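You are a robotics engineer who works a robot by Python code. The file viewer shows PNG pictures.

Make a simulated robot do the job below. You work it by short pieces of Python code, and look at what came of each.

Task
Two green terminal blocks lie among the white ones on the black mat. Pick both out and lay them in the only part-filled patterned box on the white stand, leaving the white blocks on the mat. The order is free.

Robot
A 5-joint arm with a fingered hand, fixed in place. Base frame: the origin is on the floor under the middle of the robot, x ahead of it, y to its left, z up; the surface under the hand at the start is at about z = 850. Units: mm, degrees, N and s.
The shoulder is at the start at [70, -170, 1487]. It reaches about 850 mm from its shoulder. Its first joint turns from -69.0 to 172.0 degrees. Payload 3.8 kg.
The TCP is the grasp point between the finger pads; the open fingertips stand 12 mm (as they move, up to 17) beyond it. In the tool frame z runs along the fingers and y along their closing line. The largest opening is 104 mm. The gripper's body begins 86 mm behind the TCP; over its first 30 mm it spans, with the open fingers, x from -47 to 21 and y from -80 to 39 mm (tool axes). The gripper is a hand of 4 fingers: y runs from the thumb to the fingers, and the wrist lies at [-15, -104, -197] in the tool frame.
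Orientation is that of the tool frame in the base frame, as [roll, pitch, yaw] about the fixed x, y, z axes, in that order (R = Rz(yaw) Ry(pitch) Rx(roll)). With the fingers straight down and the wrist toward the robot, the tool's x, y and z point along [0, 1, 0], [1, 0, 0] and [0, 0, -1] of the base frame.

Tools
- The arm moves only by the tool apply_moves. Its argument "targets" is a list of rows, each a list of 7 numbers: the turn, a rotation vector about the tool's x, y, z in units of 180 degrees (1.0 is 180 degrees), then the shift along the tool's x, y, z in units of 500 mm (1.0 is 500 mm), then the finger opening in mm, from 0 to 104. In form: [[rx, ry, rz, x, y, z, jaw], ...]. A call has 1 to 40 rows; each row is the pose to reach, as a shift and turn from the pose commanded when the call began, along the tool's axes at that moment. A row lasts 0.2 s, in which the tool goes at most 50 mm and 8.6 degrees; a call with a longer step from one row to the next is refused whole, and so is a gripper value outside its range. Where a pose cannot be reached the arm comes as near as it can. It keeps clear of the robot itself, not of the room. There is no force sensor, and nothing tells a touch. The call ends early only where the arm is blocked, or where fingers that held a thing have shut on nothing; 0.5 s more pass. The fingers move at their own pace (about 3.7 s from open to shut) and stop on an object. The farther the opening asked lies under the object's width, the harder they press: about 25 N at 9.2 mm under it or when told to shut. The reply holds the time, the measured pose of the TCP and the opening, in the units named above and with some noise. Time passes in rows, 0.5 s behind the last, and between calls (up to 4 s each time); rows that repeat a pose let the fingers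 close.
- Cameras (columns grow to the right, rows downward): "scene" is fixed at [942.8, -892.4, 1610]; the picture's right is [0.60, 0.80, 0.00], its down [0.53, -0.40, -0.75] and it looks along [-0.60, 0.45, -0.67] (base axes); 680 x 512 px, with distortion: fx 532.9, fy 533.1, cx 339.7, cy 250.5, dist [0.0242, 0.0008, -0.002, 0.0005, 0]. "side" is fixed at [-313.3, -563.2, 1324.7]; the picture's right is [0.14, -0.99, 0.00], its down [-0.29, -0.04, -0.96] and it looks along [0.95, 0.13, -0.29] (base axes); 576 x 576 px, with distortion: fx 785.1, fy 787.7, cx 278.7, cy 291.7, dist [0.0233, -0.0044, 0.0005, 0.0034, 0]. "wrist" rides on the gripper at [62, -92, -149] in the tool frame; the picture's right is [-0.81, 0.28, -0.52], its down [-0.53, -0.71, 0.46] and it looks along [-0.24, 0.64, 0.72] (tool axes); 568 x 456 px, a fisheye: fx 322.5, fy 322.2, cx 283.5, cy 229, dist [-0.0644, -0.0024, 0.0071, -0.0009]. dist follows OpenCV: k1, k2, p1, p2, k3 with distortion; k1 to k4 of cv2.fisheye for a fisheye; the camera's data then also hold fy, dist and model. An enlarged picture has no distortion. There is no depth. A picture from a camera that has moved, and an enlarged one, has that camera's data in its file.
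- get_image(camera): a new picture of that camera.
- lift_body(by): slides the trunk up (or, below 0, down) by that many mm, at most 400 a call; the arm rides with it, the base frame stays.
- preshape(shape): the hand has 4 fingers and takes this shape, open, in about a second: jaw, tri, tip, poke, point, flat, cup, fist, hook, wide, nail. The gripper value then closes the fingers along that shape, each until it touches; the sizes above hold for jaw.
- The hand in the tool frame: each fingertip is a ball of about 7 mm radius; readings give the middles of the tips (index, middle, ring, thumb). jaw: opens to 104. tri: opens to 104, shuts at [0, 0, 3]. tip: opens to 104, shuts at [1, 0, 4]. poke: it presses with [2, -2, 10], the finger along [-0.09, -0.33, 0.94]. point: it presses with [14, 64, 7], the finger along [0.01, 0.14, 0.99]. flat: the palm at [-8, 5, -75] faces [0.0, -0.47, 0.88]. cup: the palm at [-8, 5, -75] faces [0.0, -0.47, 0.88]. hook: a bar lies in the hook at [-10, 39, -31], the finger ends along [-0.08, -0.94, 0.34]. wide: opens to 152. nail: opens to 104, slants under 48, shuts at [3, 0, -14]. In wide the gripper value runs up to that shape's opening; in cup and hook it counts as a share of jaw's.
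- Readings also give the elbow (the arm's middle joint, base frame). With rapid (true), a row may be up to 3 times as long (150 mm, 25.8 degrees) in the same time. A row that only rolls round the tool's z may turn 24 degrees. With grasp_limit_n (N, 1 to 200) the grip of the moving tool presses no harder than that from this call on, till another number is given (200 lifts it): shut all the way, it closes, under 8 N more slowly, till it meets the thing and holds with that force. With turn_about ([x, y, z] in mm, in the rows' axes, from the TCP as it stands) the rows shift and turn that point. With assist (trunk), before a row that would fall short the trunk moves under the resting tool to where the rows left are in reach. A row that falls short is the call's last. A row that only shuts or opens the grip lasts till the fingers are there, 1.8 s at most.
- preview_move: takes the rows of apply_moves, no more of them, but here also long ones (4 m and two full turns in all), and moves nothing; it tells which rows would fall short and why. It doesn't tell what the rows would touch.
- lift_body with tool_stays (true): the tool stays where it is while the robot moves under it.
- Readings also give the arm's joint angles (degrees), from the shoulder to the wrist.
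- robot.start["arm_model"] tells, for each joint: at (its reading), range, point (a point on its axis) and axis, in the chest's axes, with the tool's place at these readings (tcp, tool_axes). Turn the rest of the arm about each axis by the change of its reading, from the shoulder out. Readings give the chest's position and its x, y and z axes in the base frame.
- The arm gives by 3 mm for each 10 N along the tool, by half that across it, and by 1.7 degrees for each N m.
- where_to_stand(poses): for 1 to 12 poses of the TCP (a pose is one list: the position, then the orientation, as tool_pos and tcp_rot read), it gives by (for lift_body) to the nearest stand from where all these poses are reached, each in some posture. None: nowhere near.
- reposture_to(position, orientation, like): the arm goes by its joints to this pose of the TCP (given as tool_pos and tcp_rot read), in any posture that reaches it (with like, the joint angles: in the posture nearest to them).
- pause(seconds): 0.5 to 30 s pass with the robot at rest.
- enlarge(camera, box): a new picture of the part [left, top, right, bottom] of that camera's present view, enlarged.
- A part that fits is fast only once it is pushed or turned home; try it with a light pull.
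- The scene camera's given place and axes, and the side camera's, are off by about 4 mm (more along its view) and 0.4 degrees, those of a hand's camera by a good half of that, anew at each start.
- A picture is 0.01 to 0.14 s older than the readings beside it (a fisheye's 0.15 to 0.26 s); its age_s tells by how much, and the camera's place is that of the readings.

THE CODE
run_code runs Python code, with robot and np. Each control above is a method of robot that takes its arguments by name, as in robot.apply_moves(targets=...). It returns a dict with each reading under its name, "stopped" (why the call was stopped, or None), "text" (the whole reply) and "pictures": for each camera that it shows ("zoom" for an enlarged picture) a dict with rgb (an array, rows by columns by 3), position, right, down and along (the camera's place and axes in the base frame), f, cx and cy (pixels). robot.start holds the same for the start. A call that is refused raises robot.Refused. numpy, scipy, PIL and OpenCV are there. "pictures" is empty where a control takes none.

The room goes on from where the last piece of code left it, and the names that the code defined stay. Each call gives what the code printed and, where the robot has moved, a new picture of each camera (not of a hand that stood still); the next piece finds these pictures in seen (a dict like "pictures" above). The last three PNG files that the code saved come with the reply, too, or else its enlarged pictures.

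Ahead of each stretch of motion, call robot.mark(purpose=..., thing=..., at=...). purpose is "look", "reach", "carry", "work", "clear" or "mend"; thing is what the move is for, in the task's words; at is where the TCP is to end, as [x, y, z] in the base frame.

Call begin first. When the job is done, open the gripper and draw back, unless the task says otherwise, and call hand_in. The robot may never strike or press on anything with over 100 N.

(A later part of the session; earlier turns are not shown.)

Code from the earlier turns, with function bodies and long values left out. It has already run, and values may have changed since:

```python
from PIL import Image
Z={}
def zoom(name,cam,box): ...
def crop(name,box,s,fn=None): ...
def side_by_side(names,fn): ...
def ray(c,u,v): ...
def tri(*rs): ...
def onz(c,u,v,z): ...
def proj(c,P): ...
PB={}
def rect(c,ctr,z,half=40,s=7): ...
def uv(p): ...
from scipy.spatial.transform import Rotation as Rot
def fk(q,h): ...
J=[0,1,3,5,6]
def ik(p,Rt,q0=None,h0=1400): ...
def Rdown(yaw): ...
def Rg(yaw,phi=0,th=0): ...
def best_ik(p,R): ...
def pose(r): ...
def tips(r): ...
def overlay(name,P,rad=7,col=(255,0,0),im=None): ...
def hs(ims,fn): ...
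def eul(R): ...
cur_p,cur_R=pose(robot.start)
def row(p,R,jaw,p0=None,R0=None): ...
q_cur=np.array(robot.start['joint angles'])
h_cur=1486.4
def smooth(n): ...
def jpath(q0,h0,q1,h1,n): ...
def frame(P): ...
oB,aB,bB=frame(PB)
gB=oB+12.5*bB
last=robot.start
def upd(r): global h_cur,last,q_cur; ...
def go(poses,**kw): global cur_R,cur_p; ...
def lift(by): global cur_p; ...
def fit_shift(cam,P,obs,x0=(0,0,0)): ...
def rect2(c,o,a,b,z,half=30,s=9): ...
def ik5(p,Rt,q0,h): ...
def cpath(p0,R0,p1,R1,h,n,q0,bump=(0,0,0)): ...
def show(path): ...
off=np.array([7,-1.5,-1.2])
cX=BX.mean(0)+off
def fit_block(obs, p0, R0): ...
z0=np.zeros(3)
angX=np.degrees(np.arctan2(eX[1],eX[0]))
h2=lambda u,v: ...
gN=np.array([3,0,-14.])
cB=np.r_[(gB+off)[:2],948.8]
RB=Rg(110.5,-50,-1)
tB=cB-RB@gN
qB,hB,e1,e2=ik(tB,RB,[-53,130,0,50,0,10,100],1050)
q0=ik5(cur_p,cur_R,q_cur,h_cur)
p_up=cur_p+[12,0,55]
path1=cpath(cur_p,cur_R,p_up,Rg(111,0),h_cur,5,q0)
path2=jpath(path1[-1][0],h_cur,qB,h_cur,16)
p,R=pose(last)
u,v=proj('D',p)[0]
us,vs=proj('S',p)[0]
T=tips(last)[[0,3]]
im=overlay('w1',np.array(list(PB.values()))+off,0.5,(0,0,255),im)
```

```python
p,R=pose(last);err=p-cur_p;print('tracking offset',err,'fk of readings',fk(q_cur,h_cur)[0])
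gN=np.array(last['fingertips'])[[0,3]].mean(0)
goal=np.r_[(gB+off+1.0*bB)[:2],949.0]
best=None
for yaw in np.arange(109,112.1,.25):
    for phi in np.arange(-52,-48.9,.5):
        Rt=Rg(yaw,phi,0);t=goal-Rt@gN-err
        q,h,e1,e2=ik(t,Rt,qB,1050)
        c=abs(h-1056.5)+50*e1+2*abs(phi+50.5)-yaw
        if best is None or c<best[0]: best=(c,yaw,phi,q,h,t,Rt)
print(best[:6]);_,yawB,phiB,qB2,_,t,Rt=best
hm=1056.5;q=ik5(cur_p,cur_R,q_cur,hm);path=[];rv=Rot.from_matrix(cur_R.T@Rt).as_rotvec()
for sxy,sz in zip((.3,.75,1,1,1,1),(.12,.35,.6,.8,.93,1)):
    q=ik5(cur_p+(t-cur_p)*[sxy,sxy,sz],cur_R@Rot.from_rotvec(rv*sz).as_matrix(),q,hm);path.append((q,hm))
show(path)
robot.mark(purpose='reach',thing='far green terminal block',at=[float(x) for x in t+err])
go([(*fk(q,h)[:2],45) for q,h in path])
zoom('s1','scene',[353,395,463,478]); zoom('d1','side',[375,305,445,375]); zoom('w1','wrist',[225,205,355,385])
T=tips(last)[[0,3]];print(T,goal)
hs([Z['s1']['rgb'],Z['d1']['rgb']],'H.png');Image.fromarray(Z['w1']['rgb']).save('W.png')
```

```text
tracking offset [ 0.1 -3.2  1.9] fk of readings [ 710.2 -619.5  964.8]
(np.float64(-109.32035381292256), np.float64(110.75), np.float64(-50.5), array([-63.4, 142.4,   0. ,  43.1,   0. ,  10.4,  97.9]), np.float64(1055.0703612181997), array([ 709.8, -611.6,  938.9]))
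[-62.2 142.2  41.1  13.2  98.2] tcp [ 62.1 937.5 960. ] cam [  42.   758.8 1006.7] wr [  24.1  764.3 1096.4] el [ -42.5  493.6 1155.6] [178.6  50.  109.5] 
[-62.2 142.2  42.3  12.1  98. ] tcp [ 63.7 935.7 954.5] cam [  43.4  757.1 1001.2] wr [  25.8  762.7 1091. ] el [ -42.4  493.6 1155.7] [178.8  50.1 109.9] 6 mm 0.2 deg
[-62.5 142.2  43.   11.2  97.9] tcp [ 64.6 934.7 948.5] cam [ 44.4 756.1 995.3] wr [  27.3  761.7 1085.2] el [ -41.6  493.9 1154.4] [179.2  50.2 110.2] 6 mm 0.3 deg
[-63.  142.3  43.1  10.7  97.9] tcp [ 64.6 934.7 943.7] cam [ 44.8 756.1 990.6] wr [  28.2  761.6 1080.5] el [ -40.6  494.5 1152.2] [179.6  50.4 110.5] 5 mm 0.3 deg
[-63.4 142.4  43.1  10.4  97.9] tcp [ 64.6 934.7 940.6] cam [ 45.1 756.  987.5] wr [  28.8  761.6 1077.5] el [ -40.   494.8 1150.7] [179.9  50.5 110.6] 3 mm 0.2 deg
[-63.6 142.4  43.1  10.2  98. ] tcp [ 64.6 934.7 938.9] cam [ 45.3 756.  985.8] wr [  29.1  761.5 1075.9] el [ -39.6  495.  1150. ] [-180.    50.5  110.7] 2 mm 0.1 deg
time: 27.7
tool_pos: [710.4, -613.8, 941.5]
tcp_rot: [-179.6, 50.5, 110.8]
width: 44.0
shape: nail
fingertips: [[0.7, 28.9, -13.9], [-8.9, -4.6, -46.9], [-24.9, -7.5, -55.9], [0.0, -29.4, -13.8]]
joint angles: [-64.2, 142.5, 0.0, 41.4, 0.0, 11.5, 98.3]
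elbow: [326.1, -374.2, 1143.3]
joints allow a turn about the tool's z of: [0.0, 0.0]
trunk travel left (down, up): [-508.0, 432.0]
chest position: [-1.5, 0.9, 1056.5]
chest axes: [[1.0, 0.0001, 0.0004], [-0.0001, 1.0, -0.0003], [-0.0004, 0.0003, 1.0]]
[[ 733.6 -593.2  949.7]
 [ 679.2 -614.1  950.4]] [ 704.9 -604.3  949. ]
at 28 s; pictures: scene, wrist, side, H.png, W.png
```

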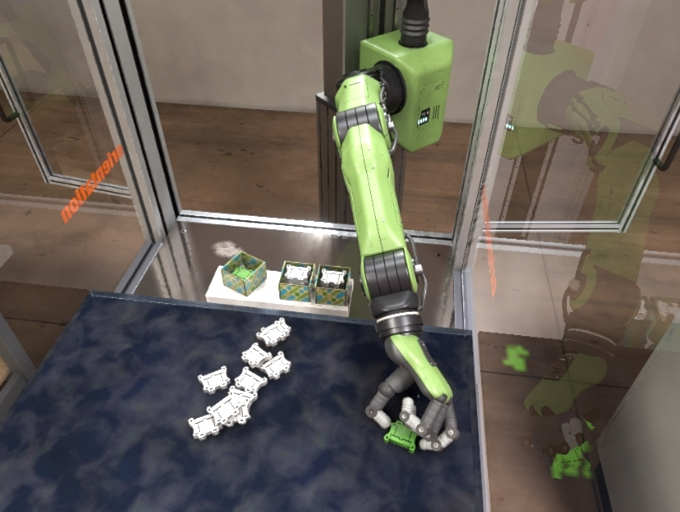

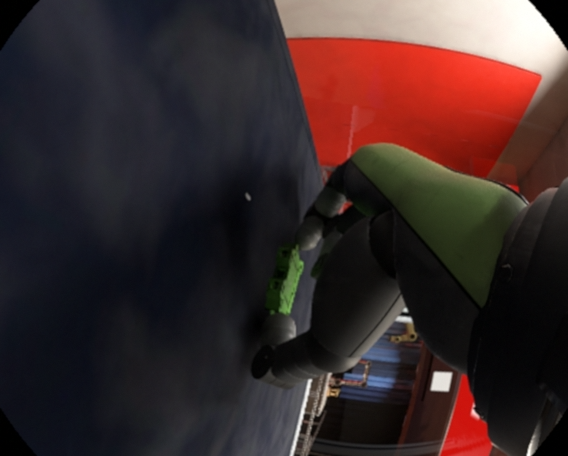

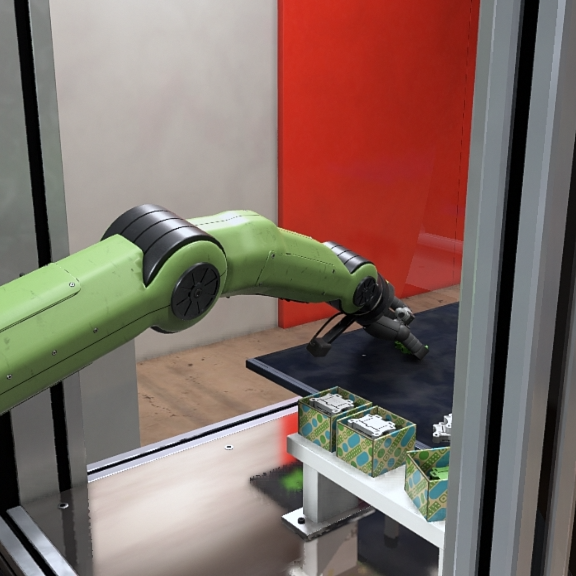

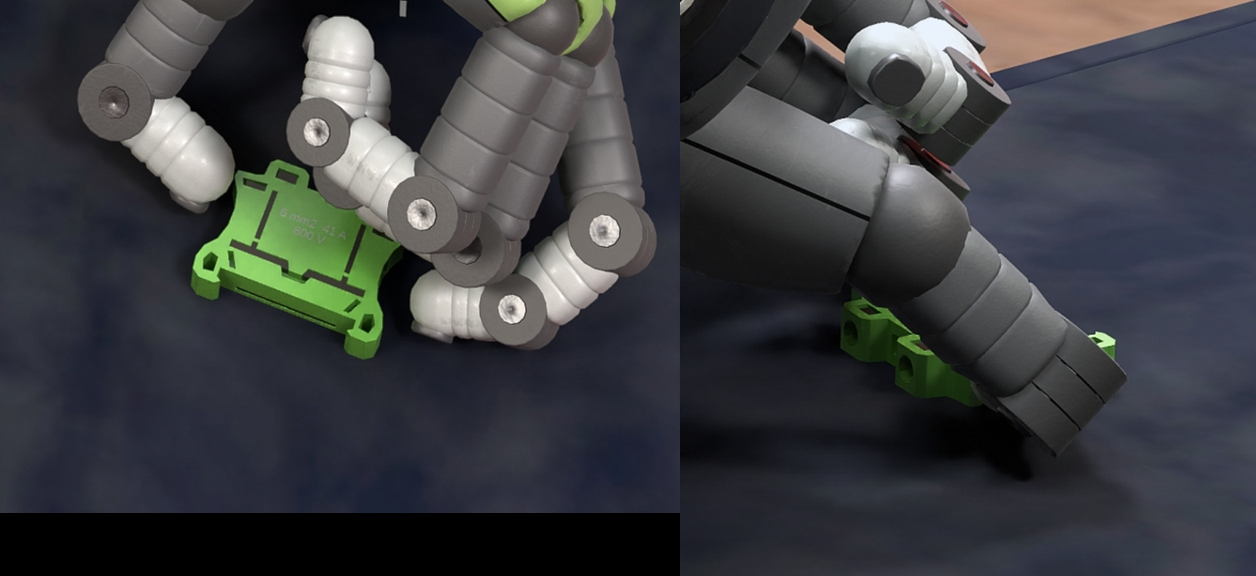

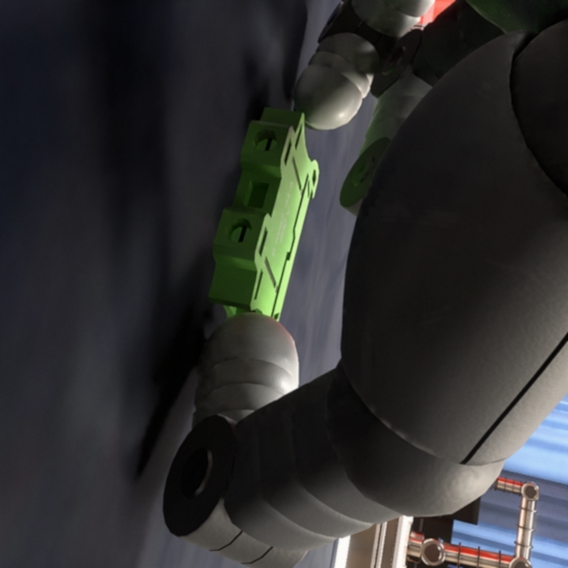

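```python
zoom('w3','wrist',[262,212,332,282]);zoom('w4','wrist',[235,290,315,370])
gam=lambda im,g=.55:np.clip((im/255.)**g*255,0,255).astype(np.uint8)
hs([gam(Z['w3']['rgb']),gam(Z['w4']['rgb'])],'W.png')
PBo=np.array(list(PB.values()))+off
print(proj('w1',PBo),proj('w1',T))
RbB=np.array([aB,bB,[0,0,1]]).T
def rs(c,u,v): o,d=ray(c,u,v);return o+off,d
for nm,s,w in(('index',(441,303),(326,98)),('thumb',(196,166),(248,363)),('f2',(366,323),(314,176)),('t1',(286,174),(264,243)),('c1',(254,183),(258,287))):
    P,e=tri(rs('s1',*s),ray('w1',*w));print(nm,(P-gB-off)@RbB,np.round(e,1))
print('kin',(T-gB-off)@RbB)
```

```text
[[276.  340.5]
 [317.  177.4]
 [264.9 241.2]
 [289.3 151.8]
 [260.3 283.3]
 [300.4 136.4]] [[329.9 104.3]
 [254.5 362.8]]
index [30.8 -2.1 -0. ] [0.1 0.1]
thumb [-28.    7.    0.9] [0.1 0.1]
f2 [ 17.5 -12.3  -0.7] [0.2 0.2]
t1 [-9.4 13.7 -0.2] [0. 0.]
c1 [-15.3   8.9  -0.4] [0.2 0.2]
kin [[ 30.4  -3.6   0.8]
 [-27.2   5.3   1.5]]
at 28 s; pictures: W.png
```

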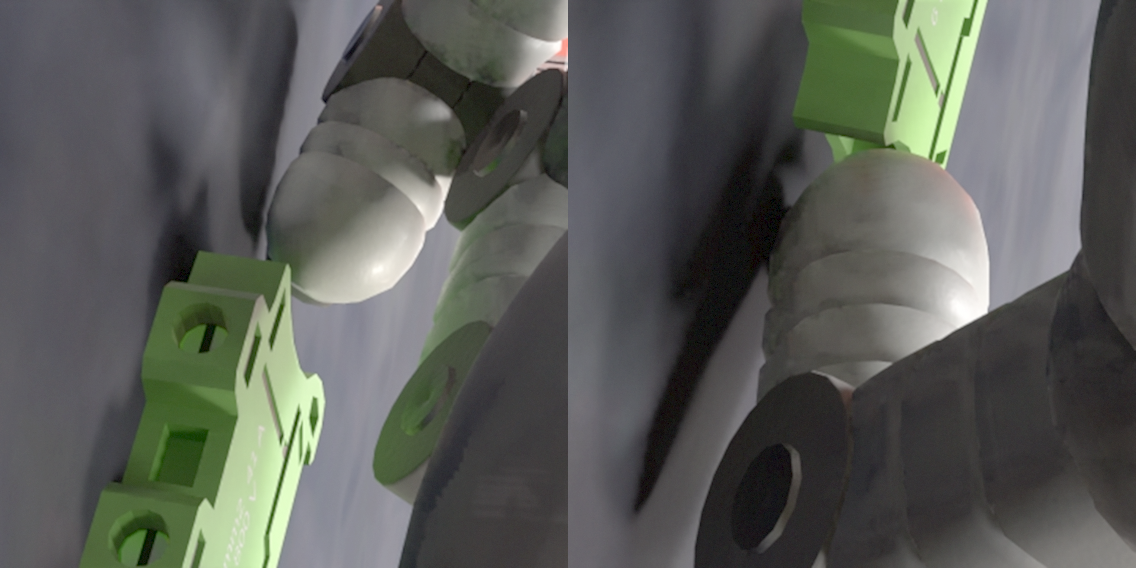

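```python
q=ik5(cur_p-2.0*bB-1.0*aB+[0,0,-0.7],cur_R,q_cur,hm);pp,RR,_=fk(q,hm);print(pp,eul(RR))
go([(pp,RR,45),(pp,RR,0)],grasp_limit_n=5)
zoom('s1','scene',[353,395,463,478]); zoom('d1','side',[375,305,445,375]); zoom('w1','wrist',[235,220,345,350])
T=tips(last)[[0,3]];print('kin',(T-gB-off)@RbB)
hs([Z['s1']['rgb'],gam(Z['w1']['rgb'],.7)],'H.png')
```

```text
[ 709.9 -613.9  938.2] [-179.7   50.6  110.7]
time: 29.1
tool_pos: [710.1, -615.6, 941.7]
tcp_rot: [-179.7, 50.6, 110.5]
width: 32.4
shape: nail
fingertips: [[1.7, 23.5, -14.1], [-9.2, -3.6, -52.3], [-25.5, -7.5, -59.8], [0.9, -24.2, -14.6]]
joint angles: [-64.7, 142.6, 0.0, 40.6, 0.0, 11.8, 98.6]
elbow: [327.8, -375.8, 1145.1]
joints allow a turn about the tool's z of: [0.0, 0.0]
trunk travel left (down, up): [-508.0, 432.0]
chest position: [-1.6, 0.9, 1056.5]
chest axes: [[1.0, -0.0001, 0.0004], [0.0001, 1.0, -0.0003], [-0.0004, 0.0003, 1.0]]
kin [[ 24.1  -3.4   0.4]
 [-23.    4.3   1.5]]
at 29 s; pictures: scene, wrist, side, H.png
```

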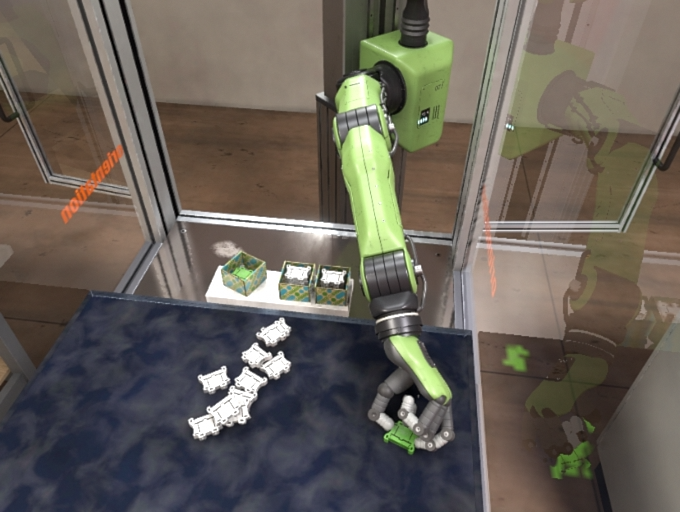

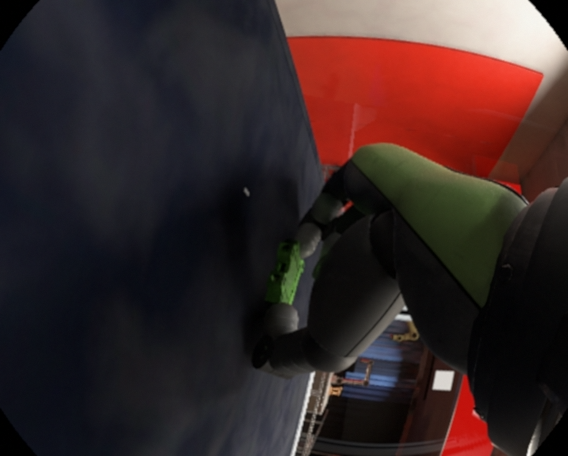

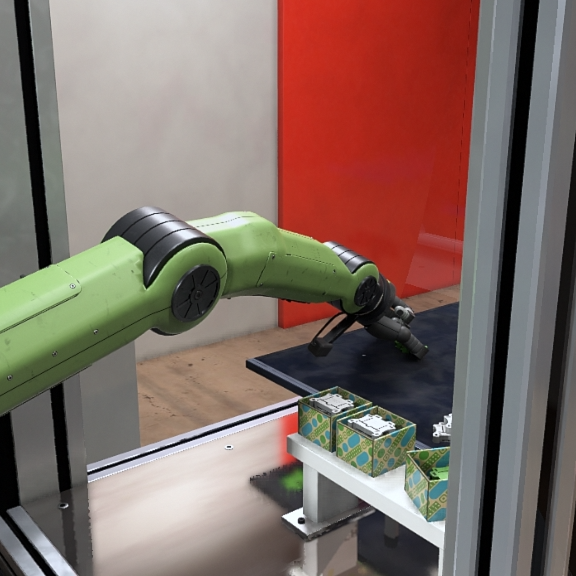

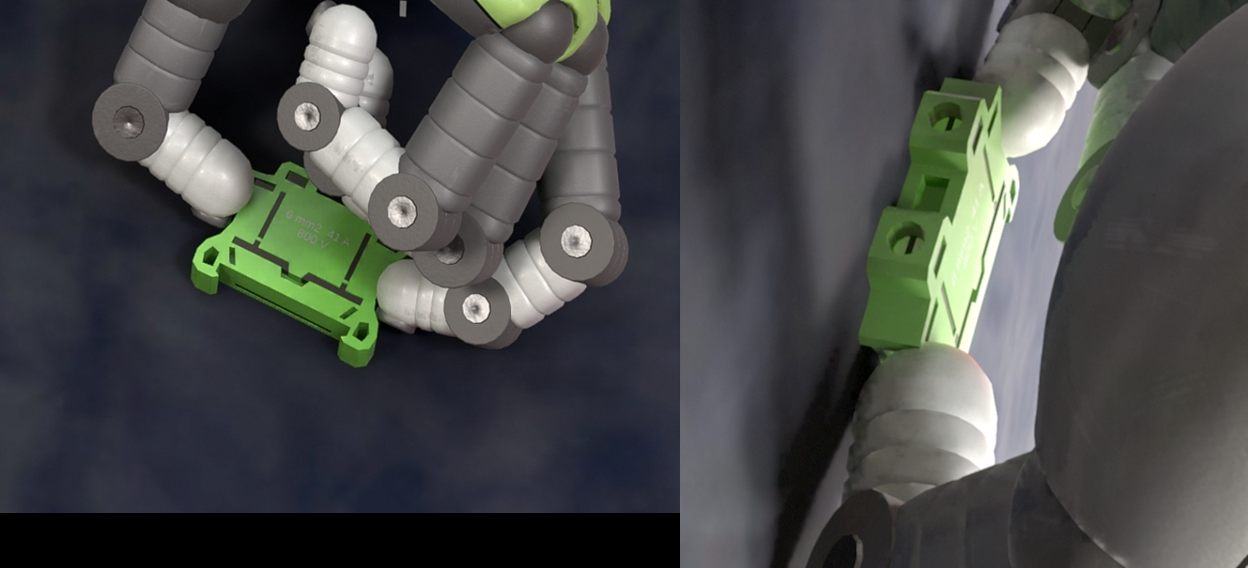

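```python
Z['wB0']=Z['w1'];Z['sB0']=Z['s1']
robot.mark(purpose='carry',thing='far green terminal block',at=[324.,-636.,981.])
lift(16)
zoom('s1','scene',[353,395,463,478]); zoom('d1','side',[375,305,445,375]); zoom('w1','wrist',[235,220,345,350])
hs([Z['s1']['rgb'],gam(Z['w1']['rgb'],.7)],'H.png');Image.fromarray(Z['d1']['rgb']).save('W.png')
```

```text
time: 30.0
tool_pos: [710.3, -616.4, 954.3]
tcp_rot: [-179.5, 50.4, 110.8]
width: 30.0
shape: nail
fingertips: [[2.2, 22.4, -14.1], [-8.2, -2.7, -54.9], [-24.8, -4.8, -61.4], [2.0, -24.3, -15.7]]
joint angles: [-64.4, 142.5, 0.0, 41.1, 0.0, 11.8, 98.3]
elbow: [325.7, -376.6, 1162.9]
trunk travel left (down, up): [-524.0, 416.0]
chest position: [0.3, -1.1, 1071.9]
chest axes: [[1.0, -0.0001, -0.0004], [0.0001, 1.0, 0.0006], [0.0004, -0.0006, 1.0]]
at 30 s; pictures: scene, wrist, side, H.png, W.png
```

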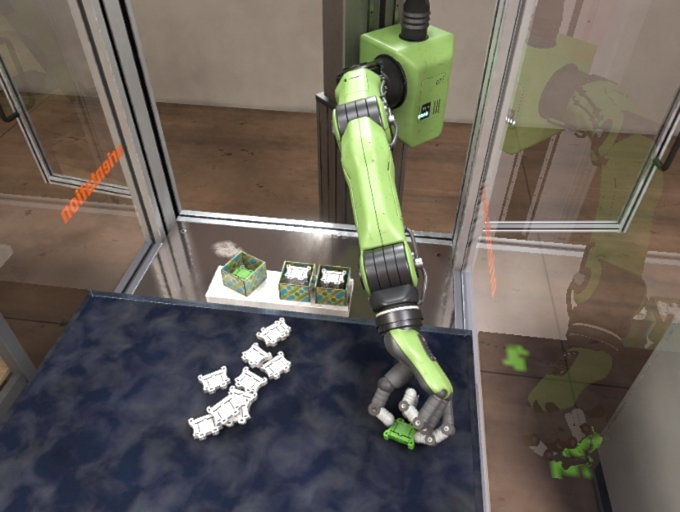

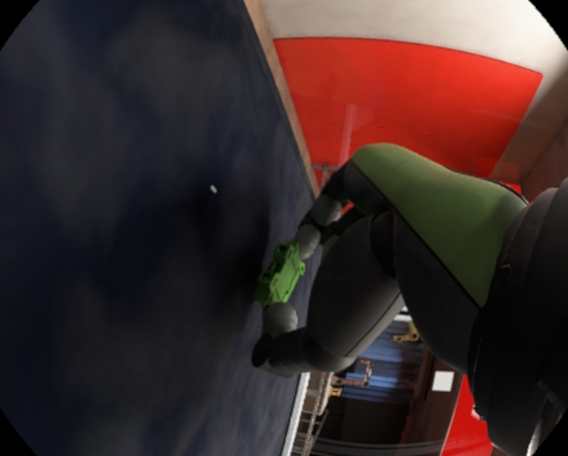

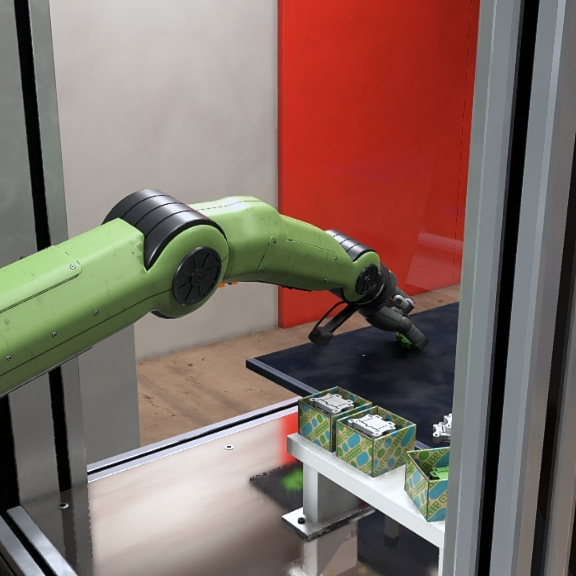

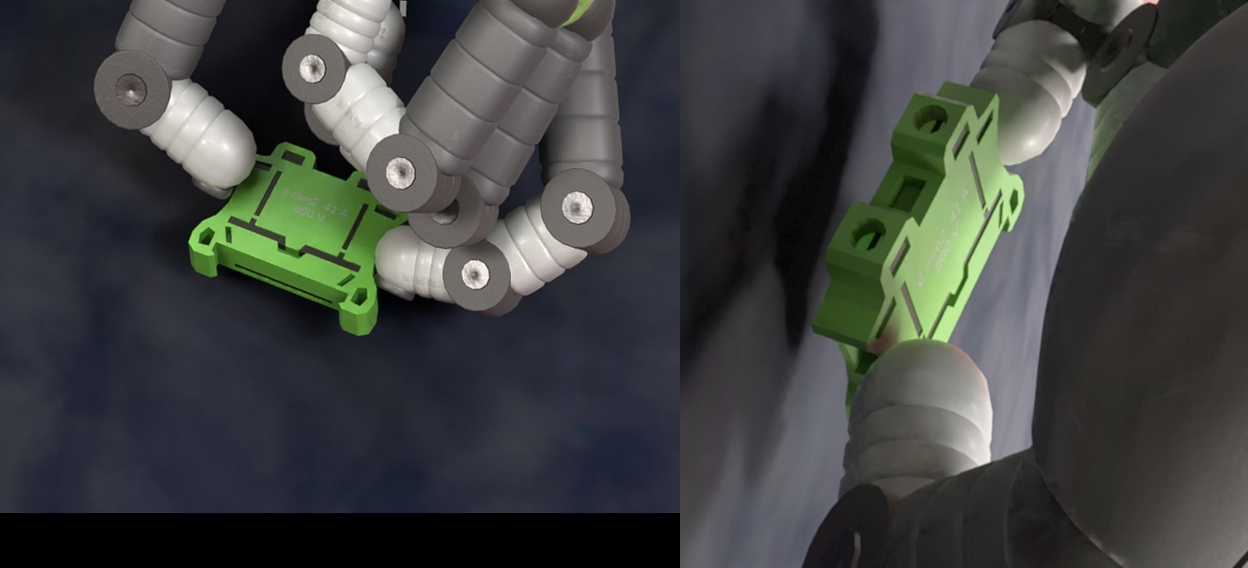

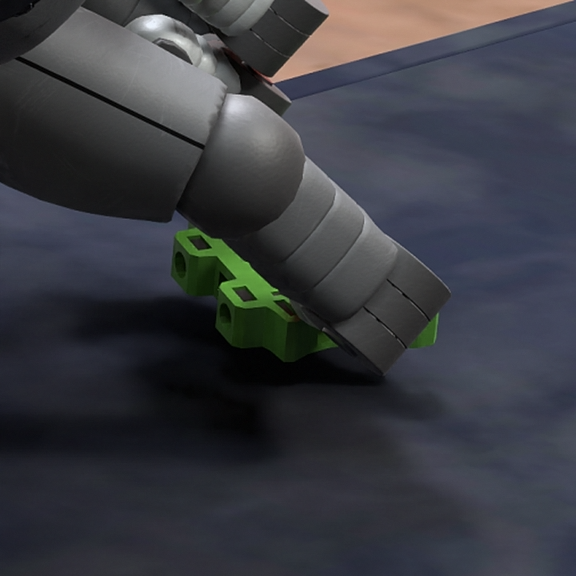

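```python
Z['wB1']=Z['w1'];Z['sB1']=Z['s1']
upd(robot.pause(seconds=1.0))
zoom('s1','scene',[353,395,463,478]); zoom('d1','side',[375,305,445,375]); zoom('w1','wrist',[235,220,345,350]);zoom('s2','scene',[372,405,412,435])
hs([Z['s1']['rgb'],gam(Z['w1']['rgb'],.7)],'H.png');hs([Z['s2']['rgb'],Z['d1']['rgb']],'W.png')
```

```text
time: 31.0
tool_pos: [711.6, -616.9, 954.8]
tcp_rot: [-179.5, 50.4, 110.8]
width: 30.0
shape: nail
fingertips: [[2.2, 22.4, -14.1], [-9.3, -3.8, -53.8], [-24.8, -4.8, -61.4], [2.0, -24.3, -15.7]]
joint angles: [-64.4, 142.5, 0.0, 41.0, 0.0, 11.8, 98.3]
elbow: [325.7, -376.6, 1162.9]
trunk travel left (down, up): [-524.0, 416.0]
chest position: [0.1, -0.8, 1071.9]
chest axes: [[1.0, 0.0, -0.0001], [0.0, 1.0, 0.0003], [0.0001, -0.0003, 1.0]]
at 31 s; pictures: scene, wrist, side, H.png, W.png
```

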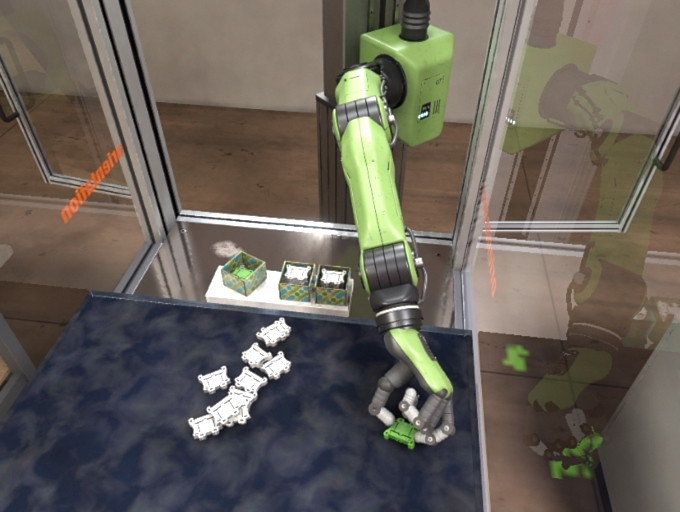

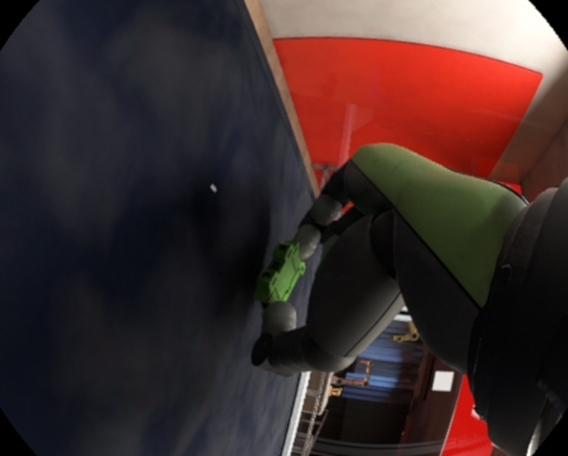

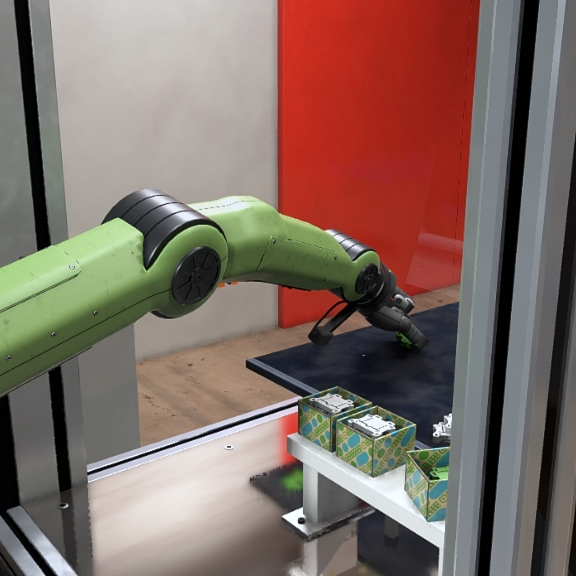

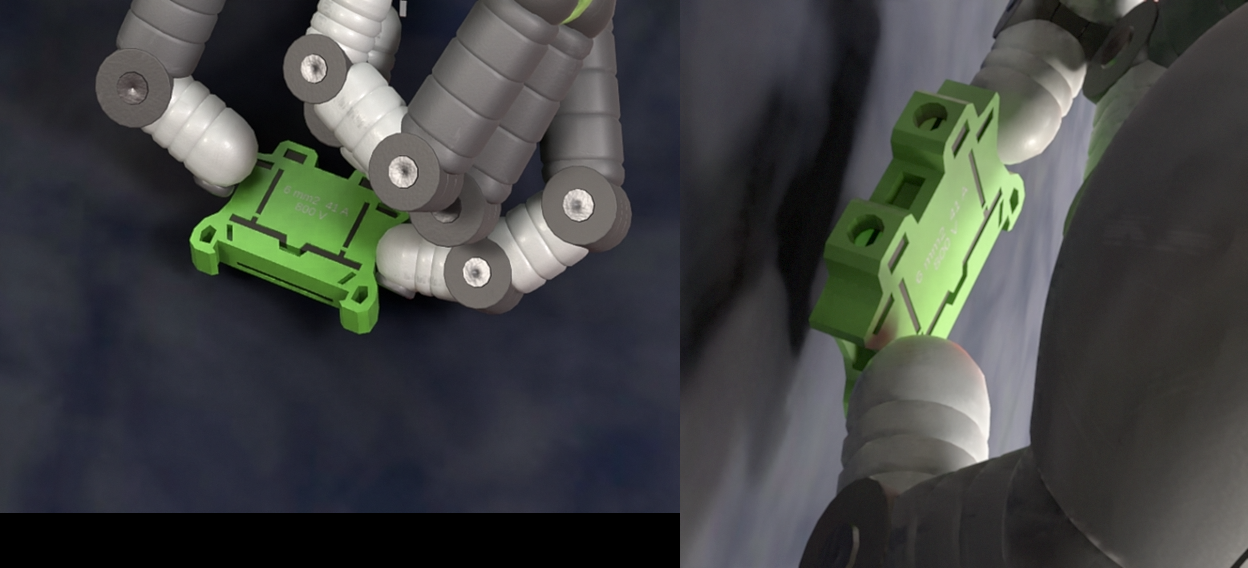

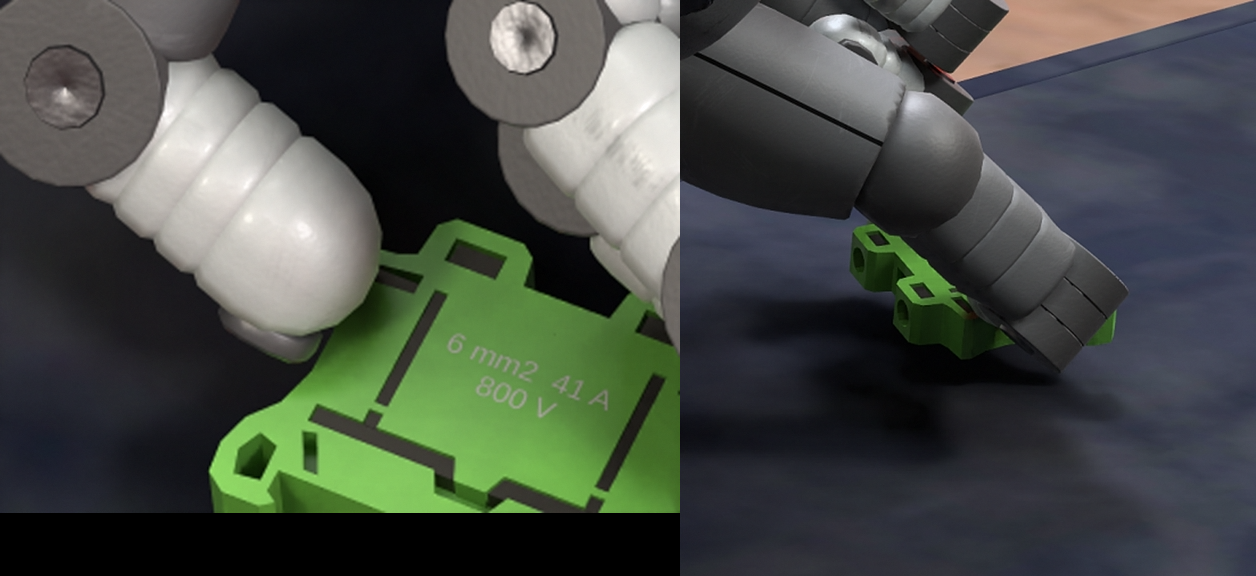

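```python
p,R=pose(last)
obs=[('s1','f1',(208,234),off),('s1','f2',(361,295),off),('s1','t1',(296,156),off),('s2','t1',(477,258),off),('s2','f1',(255,456),off),
('w1','t1',(896-680,254),z0),('w1','t2',(959-680,139),z0),('w1','c1',(883-680,316),z0),('w1','c2',(984-680,125),z0),('w1','f2',(1012-680,203),z0),
('d1','t1',(922-680,290),off),('d1','t2',(877-680,239),off)]
pb,Rb,res=fit_block(obs,gB+off+[0,0,10],RbB);print(pb,eul(Rb),res)
print('tips in block',(tips(last)[[0,3]]-pb)@Rb)
b_in=R.T@(pb+Rb@[0,0,-3.8]-p);Rb_in=R.T@Rb;ft=np.array(last['fingertips'])[[0,3]]
corn=np.array([[a,b,c] for a,b in((-21,-15),(21,-15),(-19.5,10),(19.5,10),(-12,16.5),(12,16.5)) for c in(-3.8,)])
for th in(0,4):
 for phi in(-20,-25,-28,-31,-34):
  yaw=111
  for _ in range(3): yaw+=angX-eul(Rg(yaw,phi,th)@Rb_in)[2]
  RX=Rg(yaw,phi,th);zt=min((RX@ft[0])[2]-8.3,(RX@ft[1])[2]-9.5)
  tX=np.r_[(cX-RX@b_in)[:2],cX[2]+2.5-zt]
  q,h,e1,e2=ik(tX,RX,[-45,75,0,70,0,10,40],1450)
  print(th,phi,round(yaw,1),'blk',eul(RX@Rb_in),q[J],round(h),round(e1,1),'corner z',(tX+RX@b_in+corn@(RX@Rb_in).T)[:,2])
zoom('sX3','scene',[210,243,286,300]); zoom('dX3','side',[385,435,475,525]);side_by_side(['sX3','dX3'],'X.png')
```

```text
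[ 705.9 -606.2  960.3] [-3.2 -9.6 23.9] [ 0.4 -0.1  0.3 -0.3  0.3  0.1  0.4  0.2  0.4 -0.2 -0.3  0.3 -0.5  0.5 -0.4  0.1 -0.6  0.7 -0.2 -0.   0.  -0.6  0.1 -0.9]
tips in block [[ 24.   -1.1  -2.4]
 [-21.6   2.3   7. ]]
0 -20 113.0 blk [ 27.7 -10.3  20.9] [-48.5  81.7  69.9  19.1  51.7] 1429 0.0 corner z [974.1 981.6 985.8 992.8 990.1 994.4]
0 -25 112.0 blk [ 22.6 -10.5  20.9] [-45.5  77.5  72.2  12.6  44.9] 1442 0.0 corner z [974.9 982.5 984.6 991.7 988.5 992.8]
0 -28 111.5 blk [ 19.6 -10.5  20.9] [-43.3  74.4  73.1   9.2  40.3] 1451 0.0 corner z [975.5 983.1 984.  991.1 987.5 991.9]
0 -31 110.9 blk [ 16.5 -10.5  20.9] [-40.6  71.   73.5   6.2  35. ] 1461 0.0 corner z [976.  983.7 983.3 990.4 986.5 990.9]
0 -34 110.4 blk [ 13.5 -10.5  20.9] [-37.4  66.8  73.    3.9  28.9] 1472 0.0 corner z [976.7 984.4 982.7 989.8 985.6 989.9]
4 -20 112.9 blk [27.6 -6.3 20.9] [-52.1  85.8  71.9  16.   54.7] 1429 0.0 corner z [977.1 981.8 988.8 993.1 992.6 995.3]
4 -25 112.0 blk [22.6 -6.5 20.9] [-49.4  81.9  74.7   9.1  48.4] 1439 0.0 corner z [977.9 982.7 987.6 992.  990.9 993.6]
4 -28 111.5 blk [19.5 -6.5 20.9] [-47.3  79.2  76.    5.4  44. ] 1445 0.0 corner z [978.5 983.2 986.9 991.4 990.  992.7]
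4 -31 110.9 blk [16.5 -6.5 20.9] [-44.9  76.1  77.    1.9  39.1] 1452 0.0 corner z [979.1 983.8 986.3 990.7 989.  991.7]
4 -34 110.4 blk [13.5 -6.5 20.9] [-41.9  72.3  77.3  -1.   33.5] 1460 0.0 corner z [979.7 984.5 985.7 990.1 988.  990.8]
at 31 s; pictures: X.png
```

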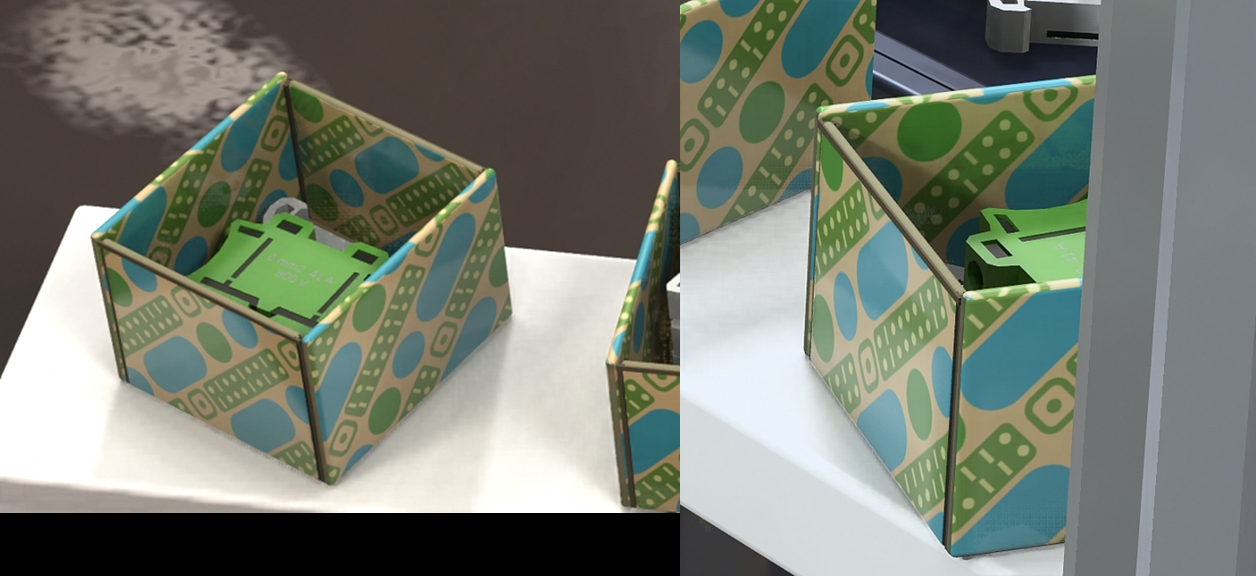

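```python
RX=Rg(111.5,-28,0);zt=min((RX@ft[0])[2]-8.3,(RX@ft[1])[2]-9.5)
tX=np.r_[(cX-RX@b_in)[:2],cX[2]+2.5-zt]
qX,hX,e1,e2=ik(tX,RX,[-45,75,0,70,0,10,40],1450);print(tX,hX)
robot.mark(purpose='carry',thing='far green terminal block',at=[float(x) for x in tX])
lift(400)
q0=ik5(cur_p,cur_R,q_cur,h_cur)
path=jpath(q0,h_cur,qX,h_cur,20);show(path)
print(robot.preview_move(targets=[row(*fk(q,h)[:2],0) for q,h in path])['text'])
Z['wB2']=Z['w1'];zoom('w1','wrist',[235,220,345,350])
hs([gam(Z['wB2']['rgb'],.7),gam(Z['w1']['rgb'],.7)],'H.png')
```

```text
[ 326.3 -638.5  981.6] 1450.8518229511162
time: 35.9
tool_pos: [711.3, -616.0, 1353.9]
tcp_rot: [-179.5, 50.4, 110.8]
width: 30.0
shape: nail
fingertips: [[2.2, 22.4, -14.1], [-9.3, -3.8, -53.8], [-24.8, -4.8, -61.4], [2.0, -24.3, -15.7]]
joint angles: [-64.6, 142.5, 0.0, 41.0, 0.0, 11.7, 98.4]
elbow: [325.7, -376.1, 1558.6]
trunk travel left (down, up): [-924.0, 16.0]
chest position: [0.4, -0.3, 1472.7]
chest axes: [[1.0, 0.0, 0.0], [0.0, 1.0, 0.0003], [0.0, -0.0003, 1.0]]
[-64.  141.9  42.4  10.6  97.8] tcp [  57.9  936.6 1352.7] cam [  40.   757.9 1400.1] wr [  24.2  763.4 1490.2] el [ -41.6  496.  1563.4] [-179.5   50.5  110.7] 
[-63.6 140.5  43.1  10.6  96.6] tcp [  43.   937.  1348.2] cam [  26.9  758.4 1396.9] wr [  11.5  764.5 1487.1] el [ -50.   496.7 1563. ] [-178.8   50.3  110.7] 16 mm 0.7 deg
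[-62.9 138.3  44.1  10.5  94.7] tcp [  20.1  936.8 1340.7] cam [   6.6  758.6 1391.4] wr [  -8.2  765.4 1481.7] el [ -63.3  497.6 1562. ] [-177.7   49.9  110.9] 24 mm 1.1 deg
[-62.  135.4  45.4  10.5  92.2] tcp [  -9.3  935.  1329.9] cam [ -19.6  757.5 1383.6] wr [ -33.6  765.5 1473.8] el [ -80.7  498.  1560.2] [-176.4   49.3  111. ] 31 mm 1.3 deg
[-60.9 131.8  47.1  10.4  89.1] tcp [ -43.   930.8 1315.7] cam [ -50.1  754.3 1372.9] wr [ -63.4  763.9 1463.1] el [-101.6  497.6 1557.1] [-175.    48.5  111.1] 37 mm 1.6 deg
[-59.6 127.7  48.9  10.3  85.7] tcp [ -79.   923.4 1297.7] cam [ -83.   748.2 1359.4] wr [ -96.   759.9 1449.4] el [-125.1  495.7 1552.4] [-173.6   47.3  111.3] 41 mm 1.7 deg
[-58.3 123.3  50.9  10.2  81.9] tcp [-115.3  912.2 1276.2] cam [-116.8  738.8 1342.9] wr [-129.6  752.9 1432.6] el [-150.3  492.1 1545.7] [-172.4   45.9  111.4] 44 mm 1.8 deg
[-56.8 118.5  53.1  10.1  77.8] tcp [-149.7  897.2 1251.5] cam [-149.6  726.  1323.5] wr [-162.6  742.7 1412.7] el [-176.3  486.5 1536.8] [-171.5   44.3  111.5] 45 mm 1.9 deg
[-55.3 113.5  55.4  10.   73.6] tcp [-180.4  878.6 1224. ] cam [-179.8  709.8 1301.5] wr [-193.6  729.4 1390.1] el [-202.1  478.9 1525.7] [-170.9   42.4  111.6] 45 mm 1.9 deg
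[-53.7 108.4  57.7   9.9  69.2] tcp [-206.1  857.  1194.6] cam [-206.3  690.9 1277.7] wr [-221.1  713.3 1365.3] el [-226.7  469.3 1512.6] [-170.8   40.4  111.6] 45 mm 2.0 deg
[-52.2 103.4  60.    9.8  64.9] tcp [-225.8  833.3 1164.5] cam [-228.   669.8 1252.6] wr [-244.3  695.  1339.3] el [-249.5  458.1 1497.6] [-171.    38.4  111.6] 43 mm 2.1 deg
[-50.6  98.4  62.3   9.7  60.7] tcp [-239.2  808.4 1134.6] cam [-244.6  647.5 1227.3] wr [-262.7  675.3 1312.8] el [-269.7  445.6 1481.4] [-171.7   36.4  111.6] 41 mm 2.1 deg
[-49.2  93.6  64.4   9.6  56.6] tcp [-246.5  783.6 1106.2] cam [-256.   625.  1202.5] wr [-276.   655.  1286.8] el [-286.9  432.4 1464.5] [-172.7   34.5  111.6] 38 mm 2.1 deg
[-47.8  89.1  66.5   9.5  52.8] tcp [-248.6  759.7 1080.2] cam [-262.8  603.2 1179.3] wr [-284.8  635.1 1262.4] el [-301.   419.  1447.5] [-174.    32.8  111.6] 35 mm 2.1 deg
[-46.5  85.1  68.3   9.4  49.3] tcp [-246.5  737.8 1057.4] cam [-265.5  583.  1158.3] wr [-289.5  616.5 1240.3] el [-312.1  406.2 1431.3] [-175.3   31.3  111.6] 32 mm 2.0 deg
[-45.4  81.5  69.9   9.4  46.3] tcp [-241.7  718.6 1038.3] cam [-265.4  565.2 1140.3] wr [-291.2  599.8 1221.2] el [-320.2  394.4 1416.7] [-176.7   30.1  111.6] 27 mm 1.8 deg
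[-44.5  78.6  71.3   9.3  43.8] tcp [-235.7  702.9 1023.3] cam [-263.4  550.5 1125.8] wr [-290.8  585.9 1205.8] el [-325.9  384.4 1404.2] [-178.    29.2  111.6] 23 mm 1.6 deg
[-43.9  76.4  72.3   9.3  41.9] tcp [-229.9  691.1 1012.4] cam [-261.   539.3 1115. ] wr [-289.6  575.4 1194.3] el [-329.6  376.6 1394.6] [-179.1   28.5  111.5] 17 mm 1.2 deg
[-43.4  74.9  72.9   9.2  40.7] tcp [-225.8  683.7 1005.8] cam [-258.9  532.3 1108.3] wr [-288.4  568.7 1187.1] el [-331.6  371.6 1388.5] [-179.8   28.1  111.5] 11 mm 0.8 deg
[-43.3  74.4  73.1   9.2  40.3] tcp [-224.2  681.1 1003.5] cam [-258.1  529.9 1105.9] wr [-287.8  566.3 1184.6] el [-332.3  369.9 1386.3] [-180.    28.   111.5] 4 mm 0.3 deg
would fall short: row 14 (row 14: the arm can't take that pose from this posture; short by 24.0 mm and 1.0 degrees; another posture of the arm reaches the last pose; with assist the robot looks for a place from which the rows are in reach)
fingertips at the last pose, as now bent (base frame): [[344.0, -625.0, 1017.0], [316.0, -626.0, 1057.0], [319.0, -636.0, 1072.0], [301.0, -641.0, 1018.0]]
at 36 s; pictures: scene, wrist, side, H.png
```

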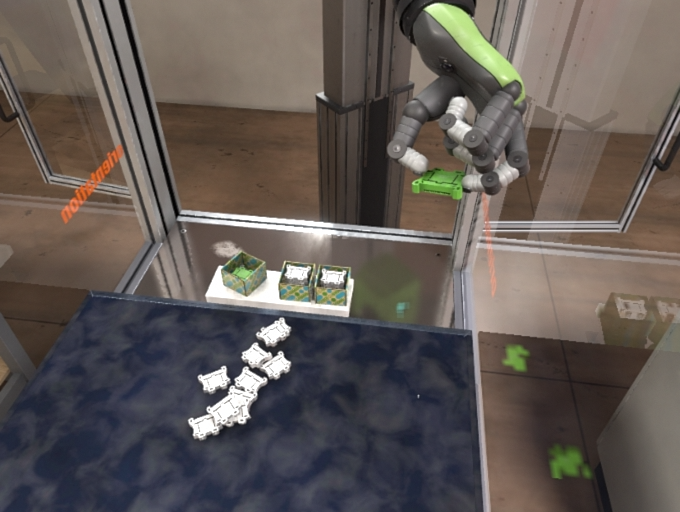

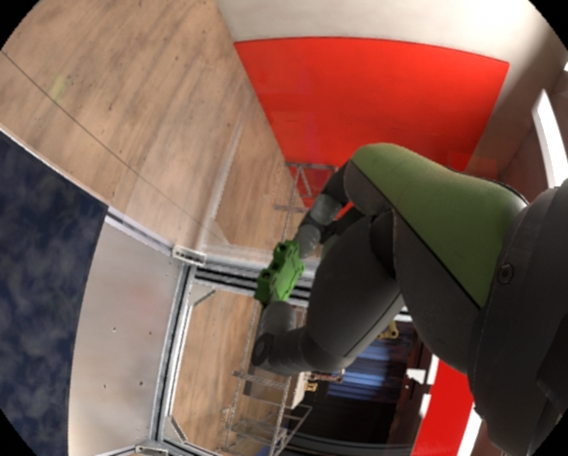

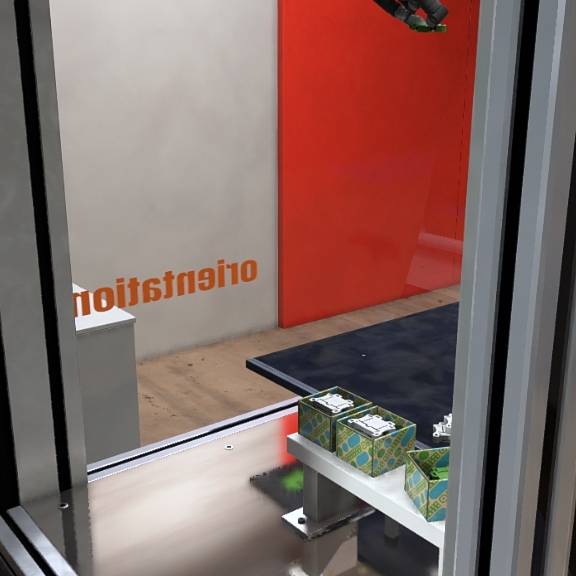

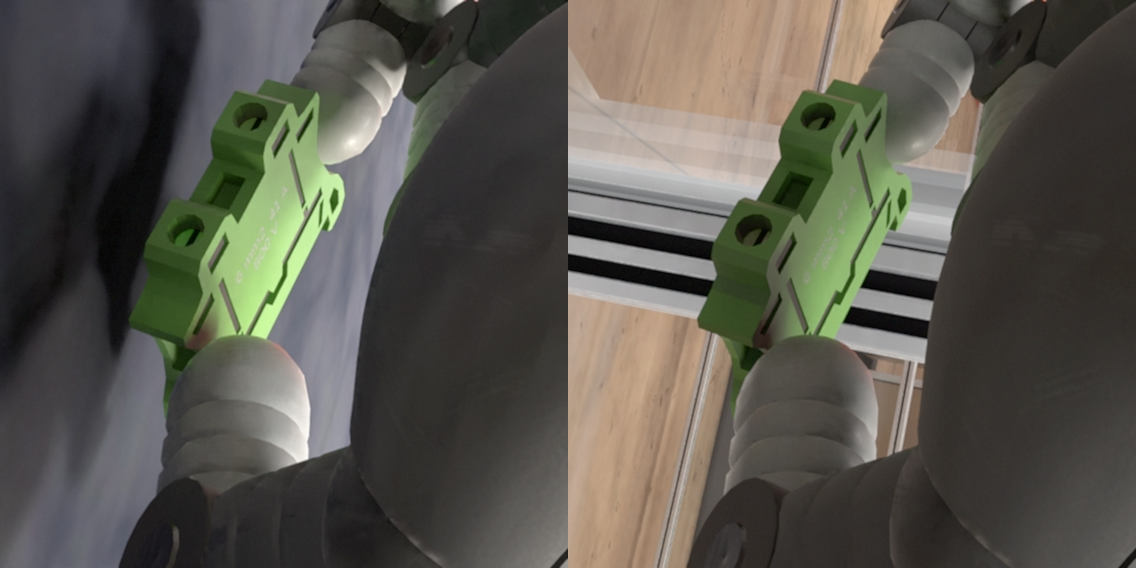

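```python
for n in(20,22):
  for dh in(-4,-3,-2,-1,0,1,2,3):
    hh=h_cur+dh;q0=ik5(cur_p,cur_R,q_cur,hh)
    path=jpath(q0,hh,qX,hh,n)
    print(n,dh,robot.preview_move(targets=[row(*fk(q,h)[:2],0) for q,h in path])['text'][:110].split('\n')[0])
```

```text
20 -4 every row is in reach
20 -3 every row is in reach
20 -2 every row is in reach
20 -1 every row is in reach
20 0 would fall short: row 14 (row 14: the arm can't take that pose from this posture; short by 24.0 mm and 1.0 deg
20 1 would fall short: row 14, 15, 16 (row 14: the arm can't take that pose from this posture; short by 36.0 mm and
20 2 would fall short: row 13, 14, 15, 16, 17, 18, 19, 20 (row 13: the arm can't take that pose from this posture; 
20 3 would fall short: row 11, 12, 13, 14, 15, 16, 17, 18, 19, 20 (row 11: the arm can't take that pose from this p
22 -4 every row is in reach
22 -3 every row is in reach
22 -2 every row is in reach
22 -1 every row is in reach
22 0 would fall short: row 14 (row 14: the arm can't take that pose from this posture; short by 12.0 mm and 1.0 deg
22 1 would fall short: row 14, 15, 16, 21 (row 14: the arm can't take that pose from this posture; short by 36.0 mm
22 2 would fall short: row 13, 14, 15, 16, 17, 18, 19, 20, 21, 22 (row 13: the arm can't take that pose from this p
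22 3 would fall short: row 12, 13, 14, 15, 16, 17, 18, 19, 20, 21, 22 (row 12: the arm can't take that pose from th
at 36 s; pictures: scene, wrist, side
```

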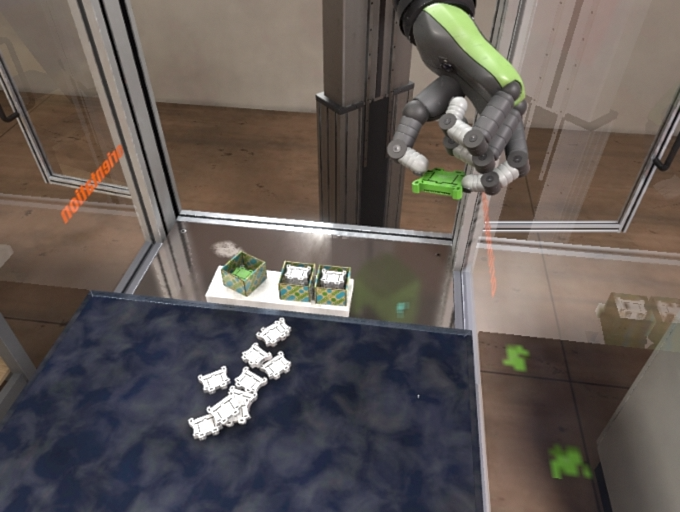

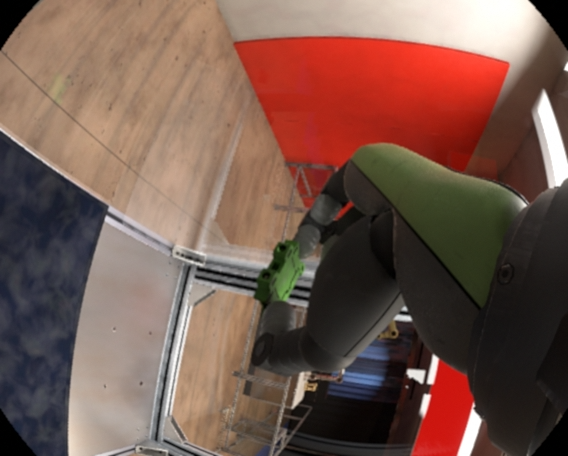

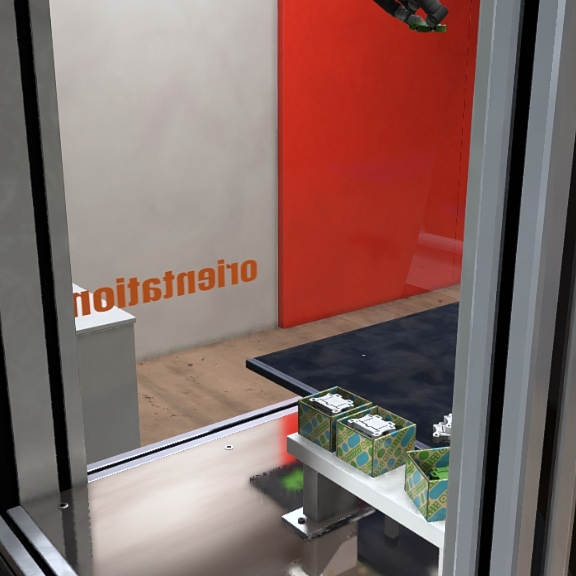

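```python
print(cur_p,eul(cur_R),fk(q_cur,h_cur)[0],eul(fk(q_cur,h_cur)[1]))
old=(cur_p.copy(),cur_R.copy())
for nm,(pp,RR) in dict(old=old,meas=pose(last),mix=(pose(last)[0],old[1])).items():
    ok=[]
    for dh in range(-12,9,2):
        hh=h_cur+dh;q0=ik5(pp,RR,q_cur,hh)
        path=jpath(q0,hh,qX,hh,20)
        if robot.preview_move(targets=[row(*fk(q,h)[:2],0,pp,RR) for q,h in path])['text'].startswith('every'): ok.append(dh)
    print(nm,ok)
```

```text
[ 709.9 -613.9 1354.2] [-179.7   50.6  110.7] [ 710.1 -615.6 1355.6] [-179.4   50.5  110.8]
old [-6, -4, -2]
meas [-6, -4, -2]
mix [-8, -6, -4]
at 36 s; pictures: scene, wrist, side
```

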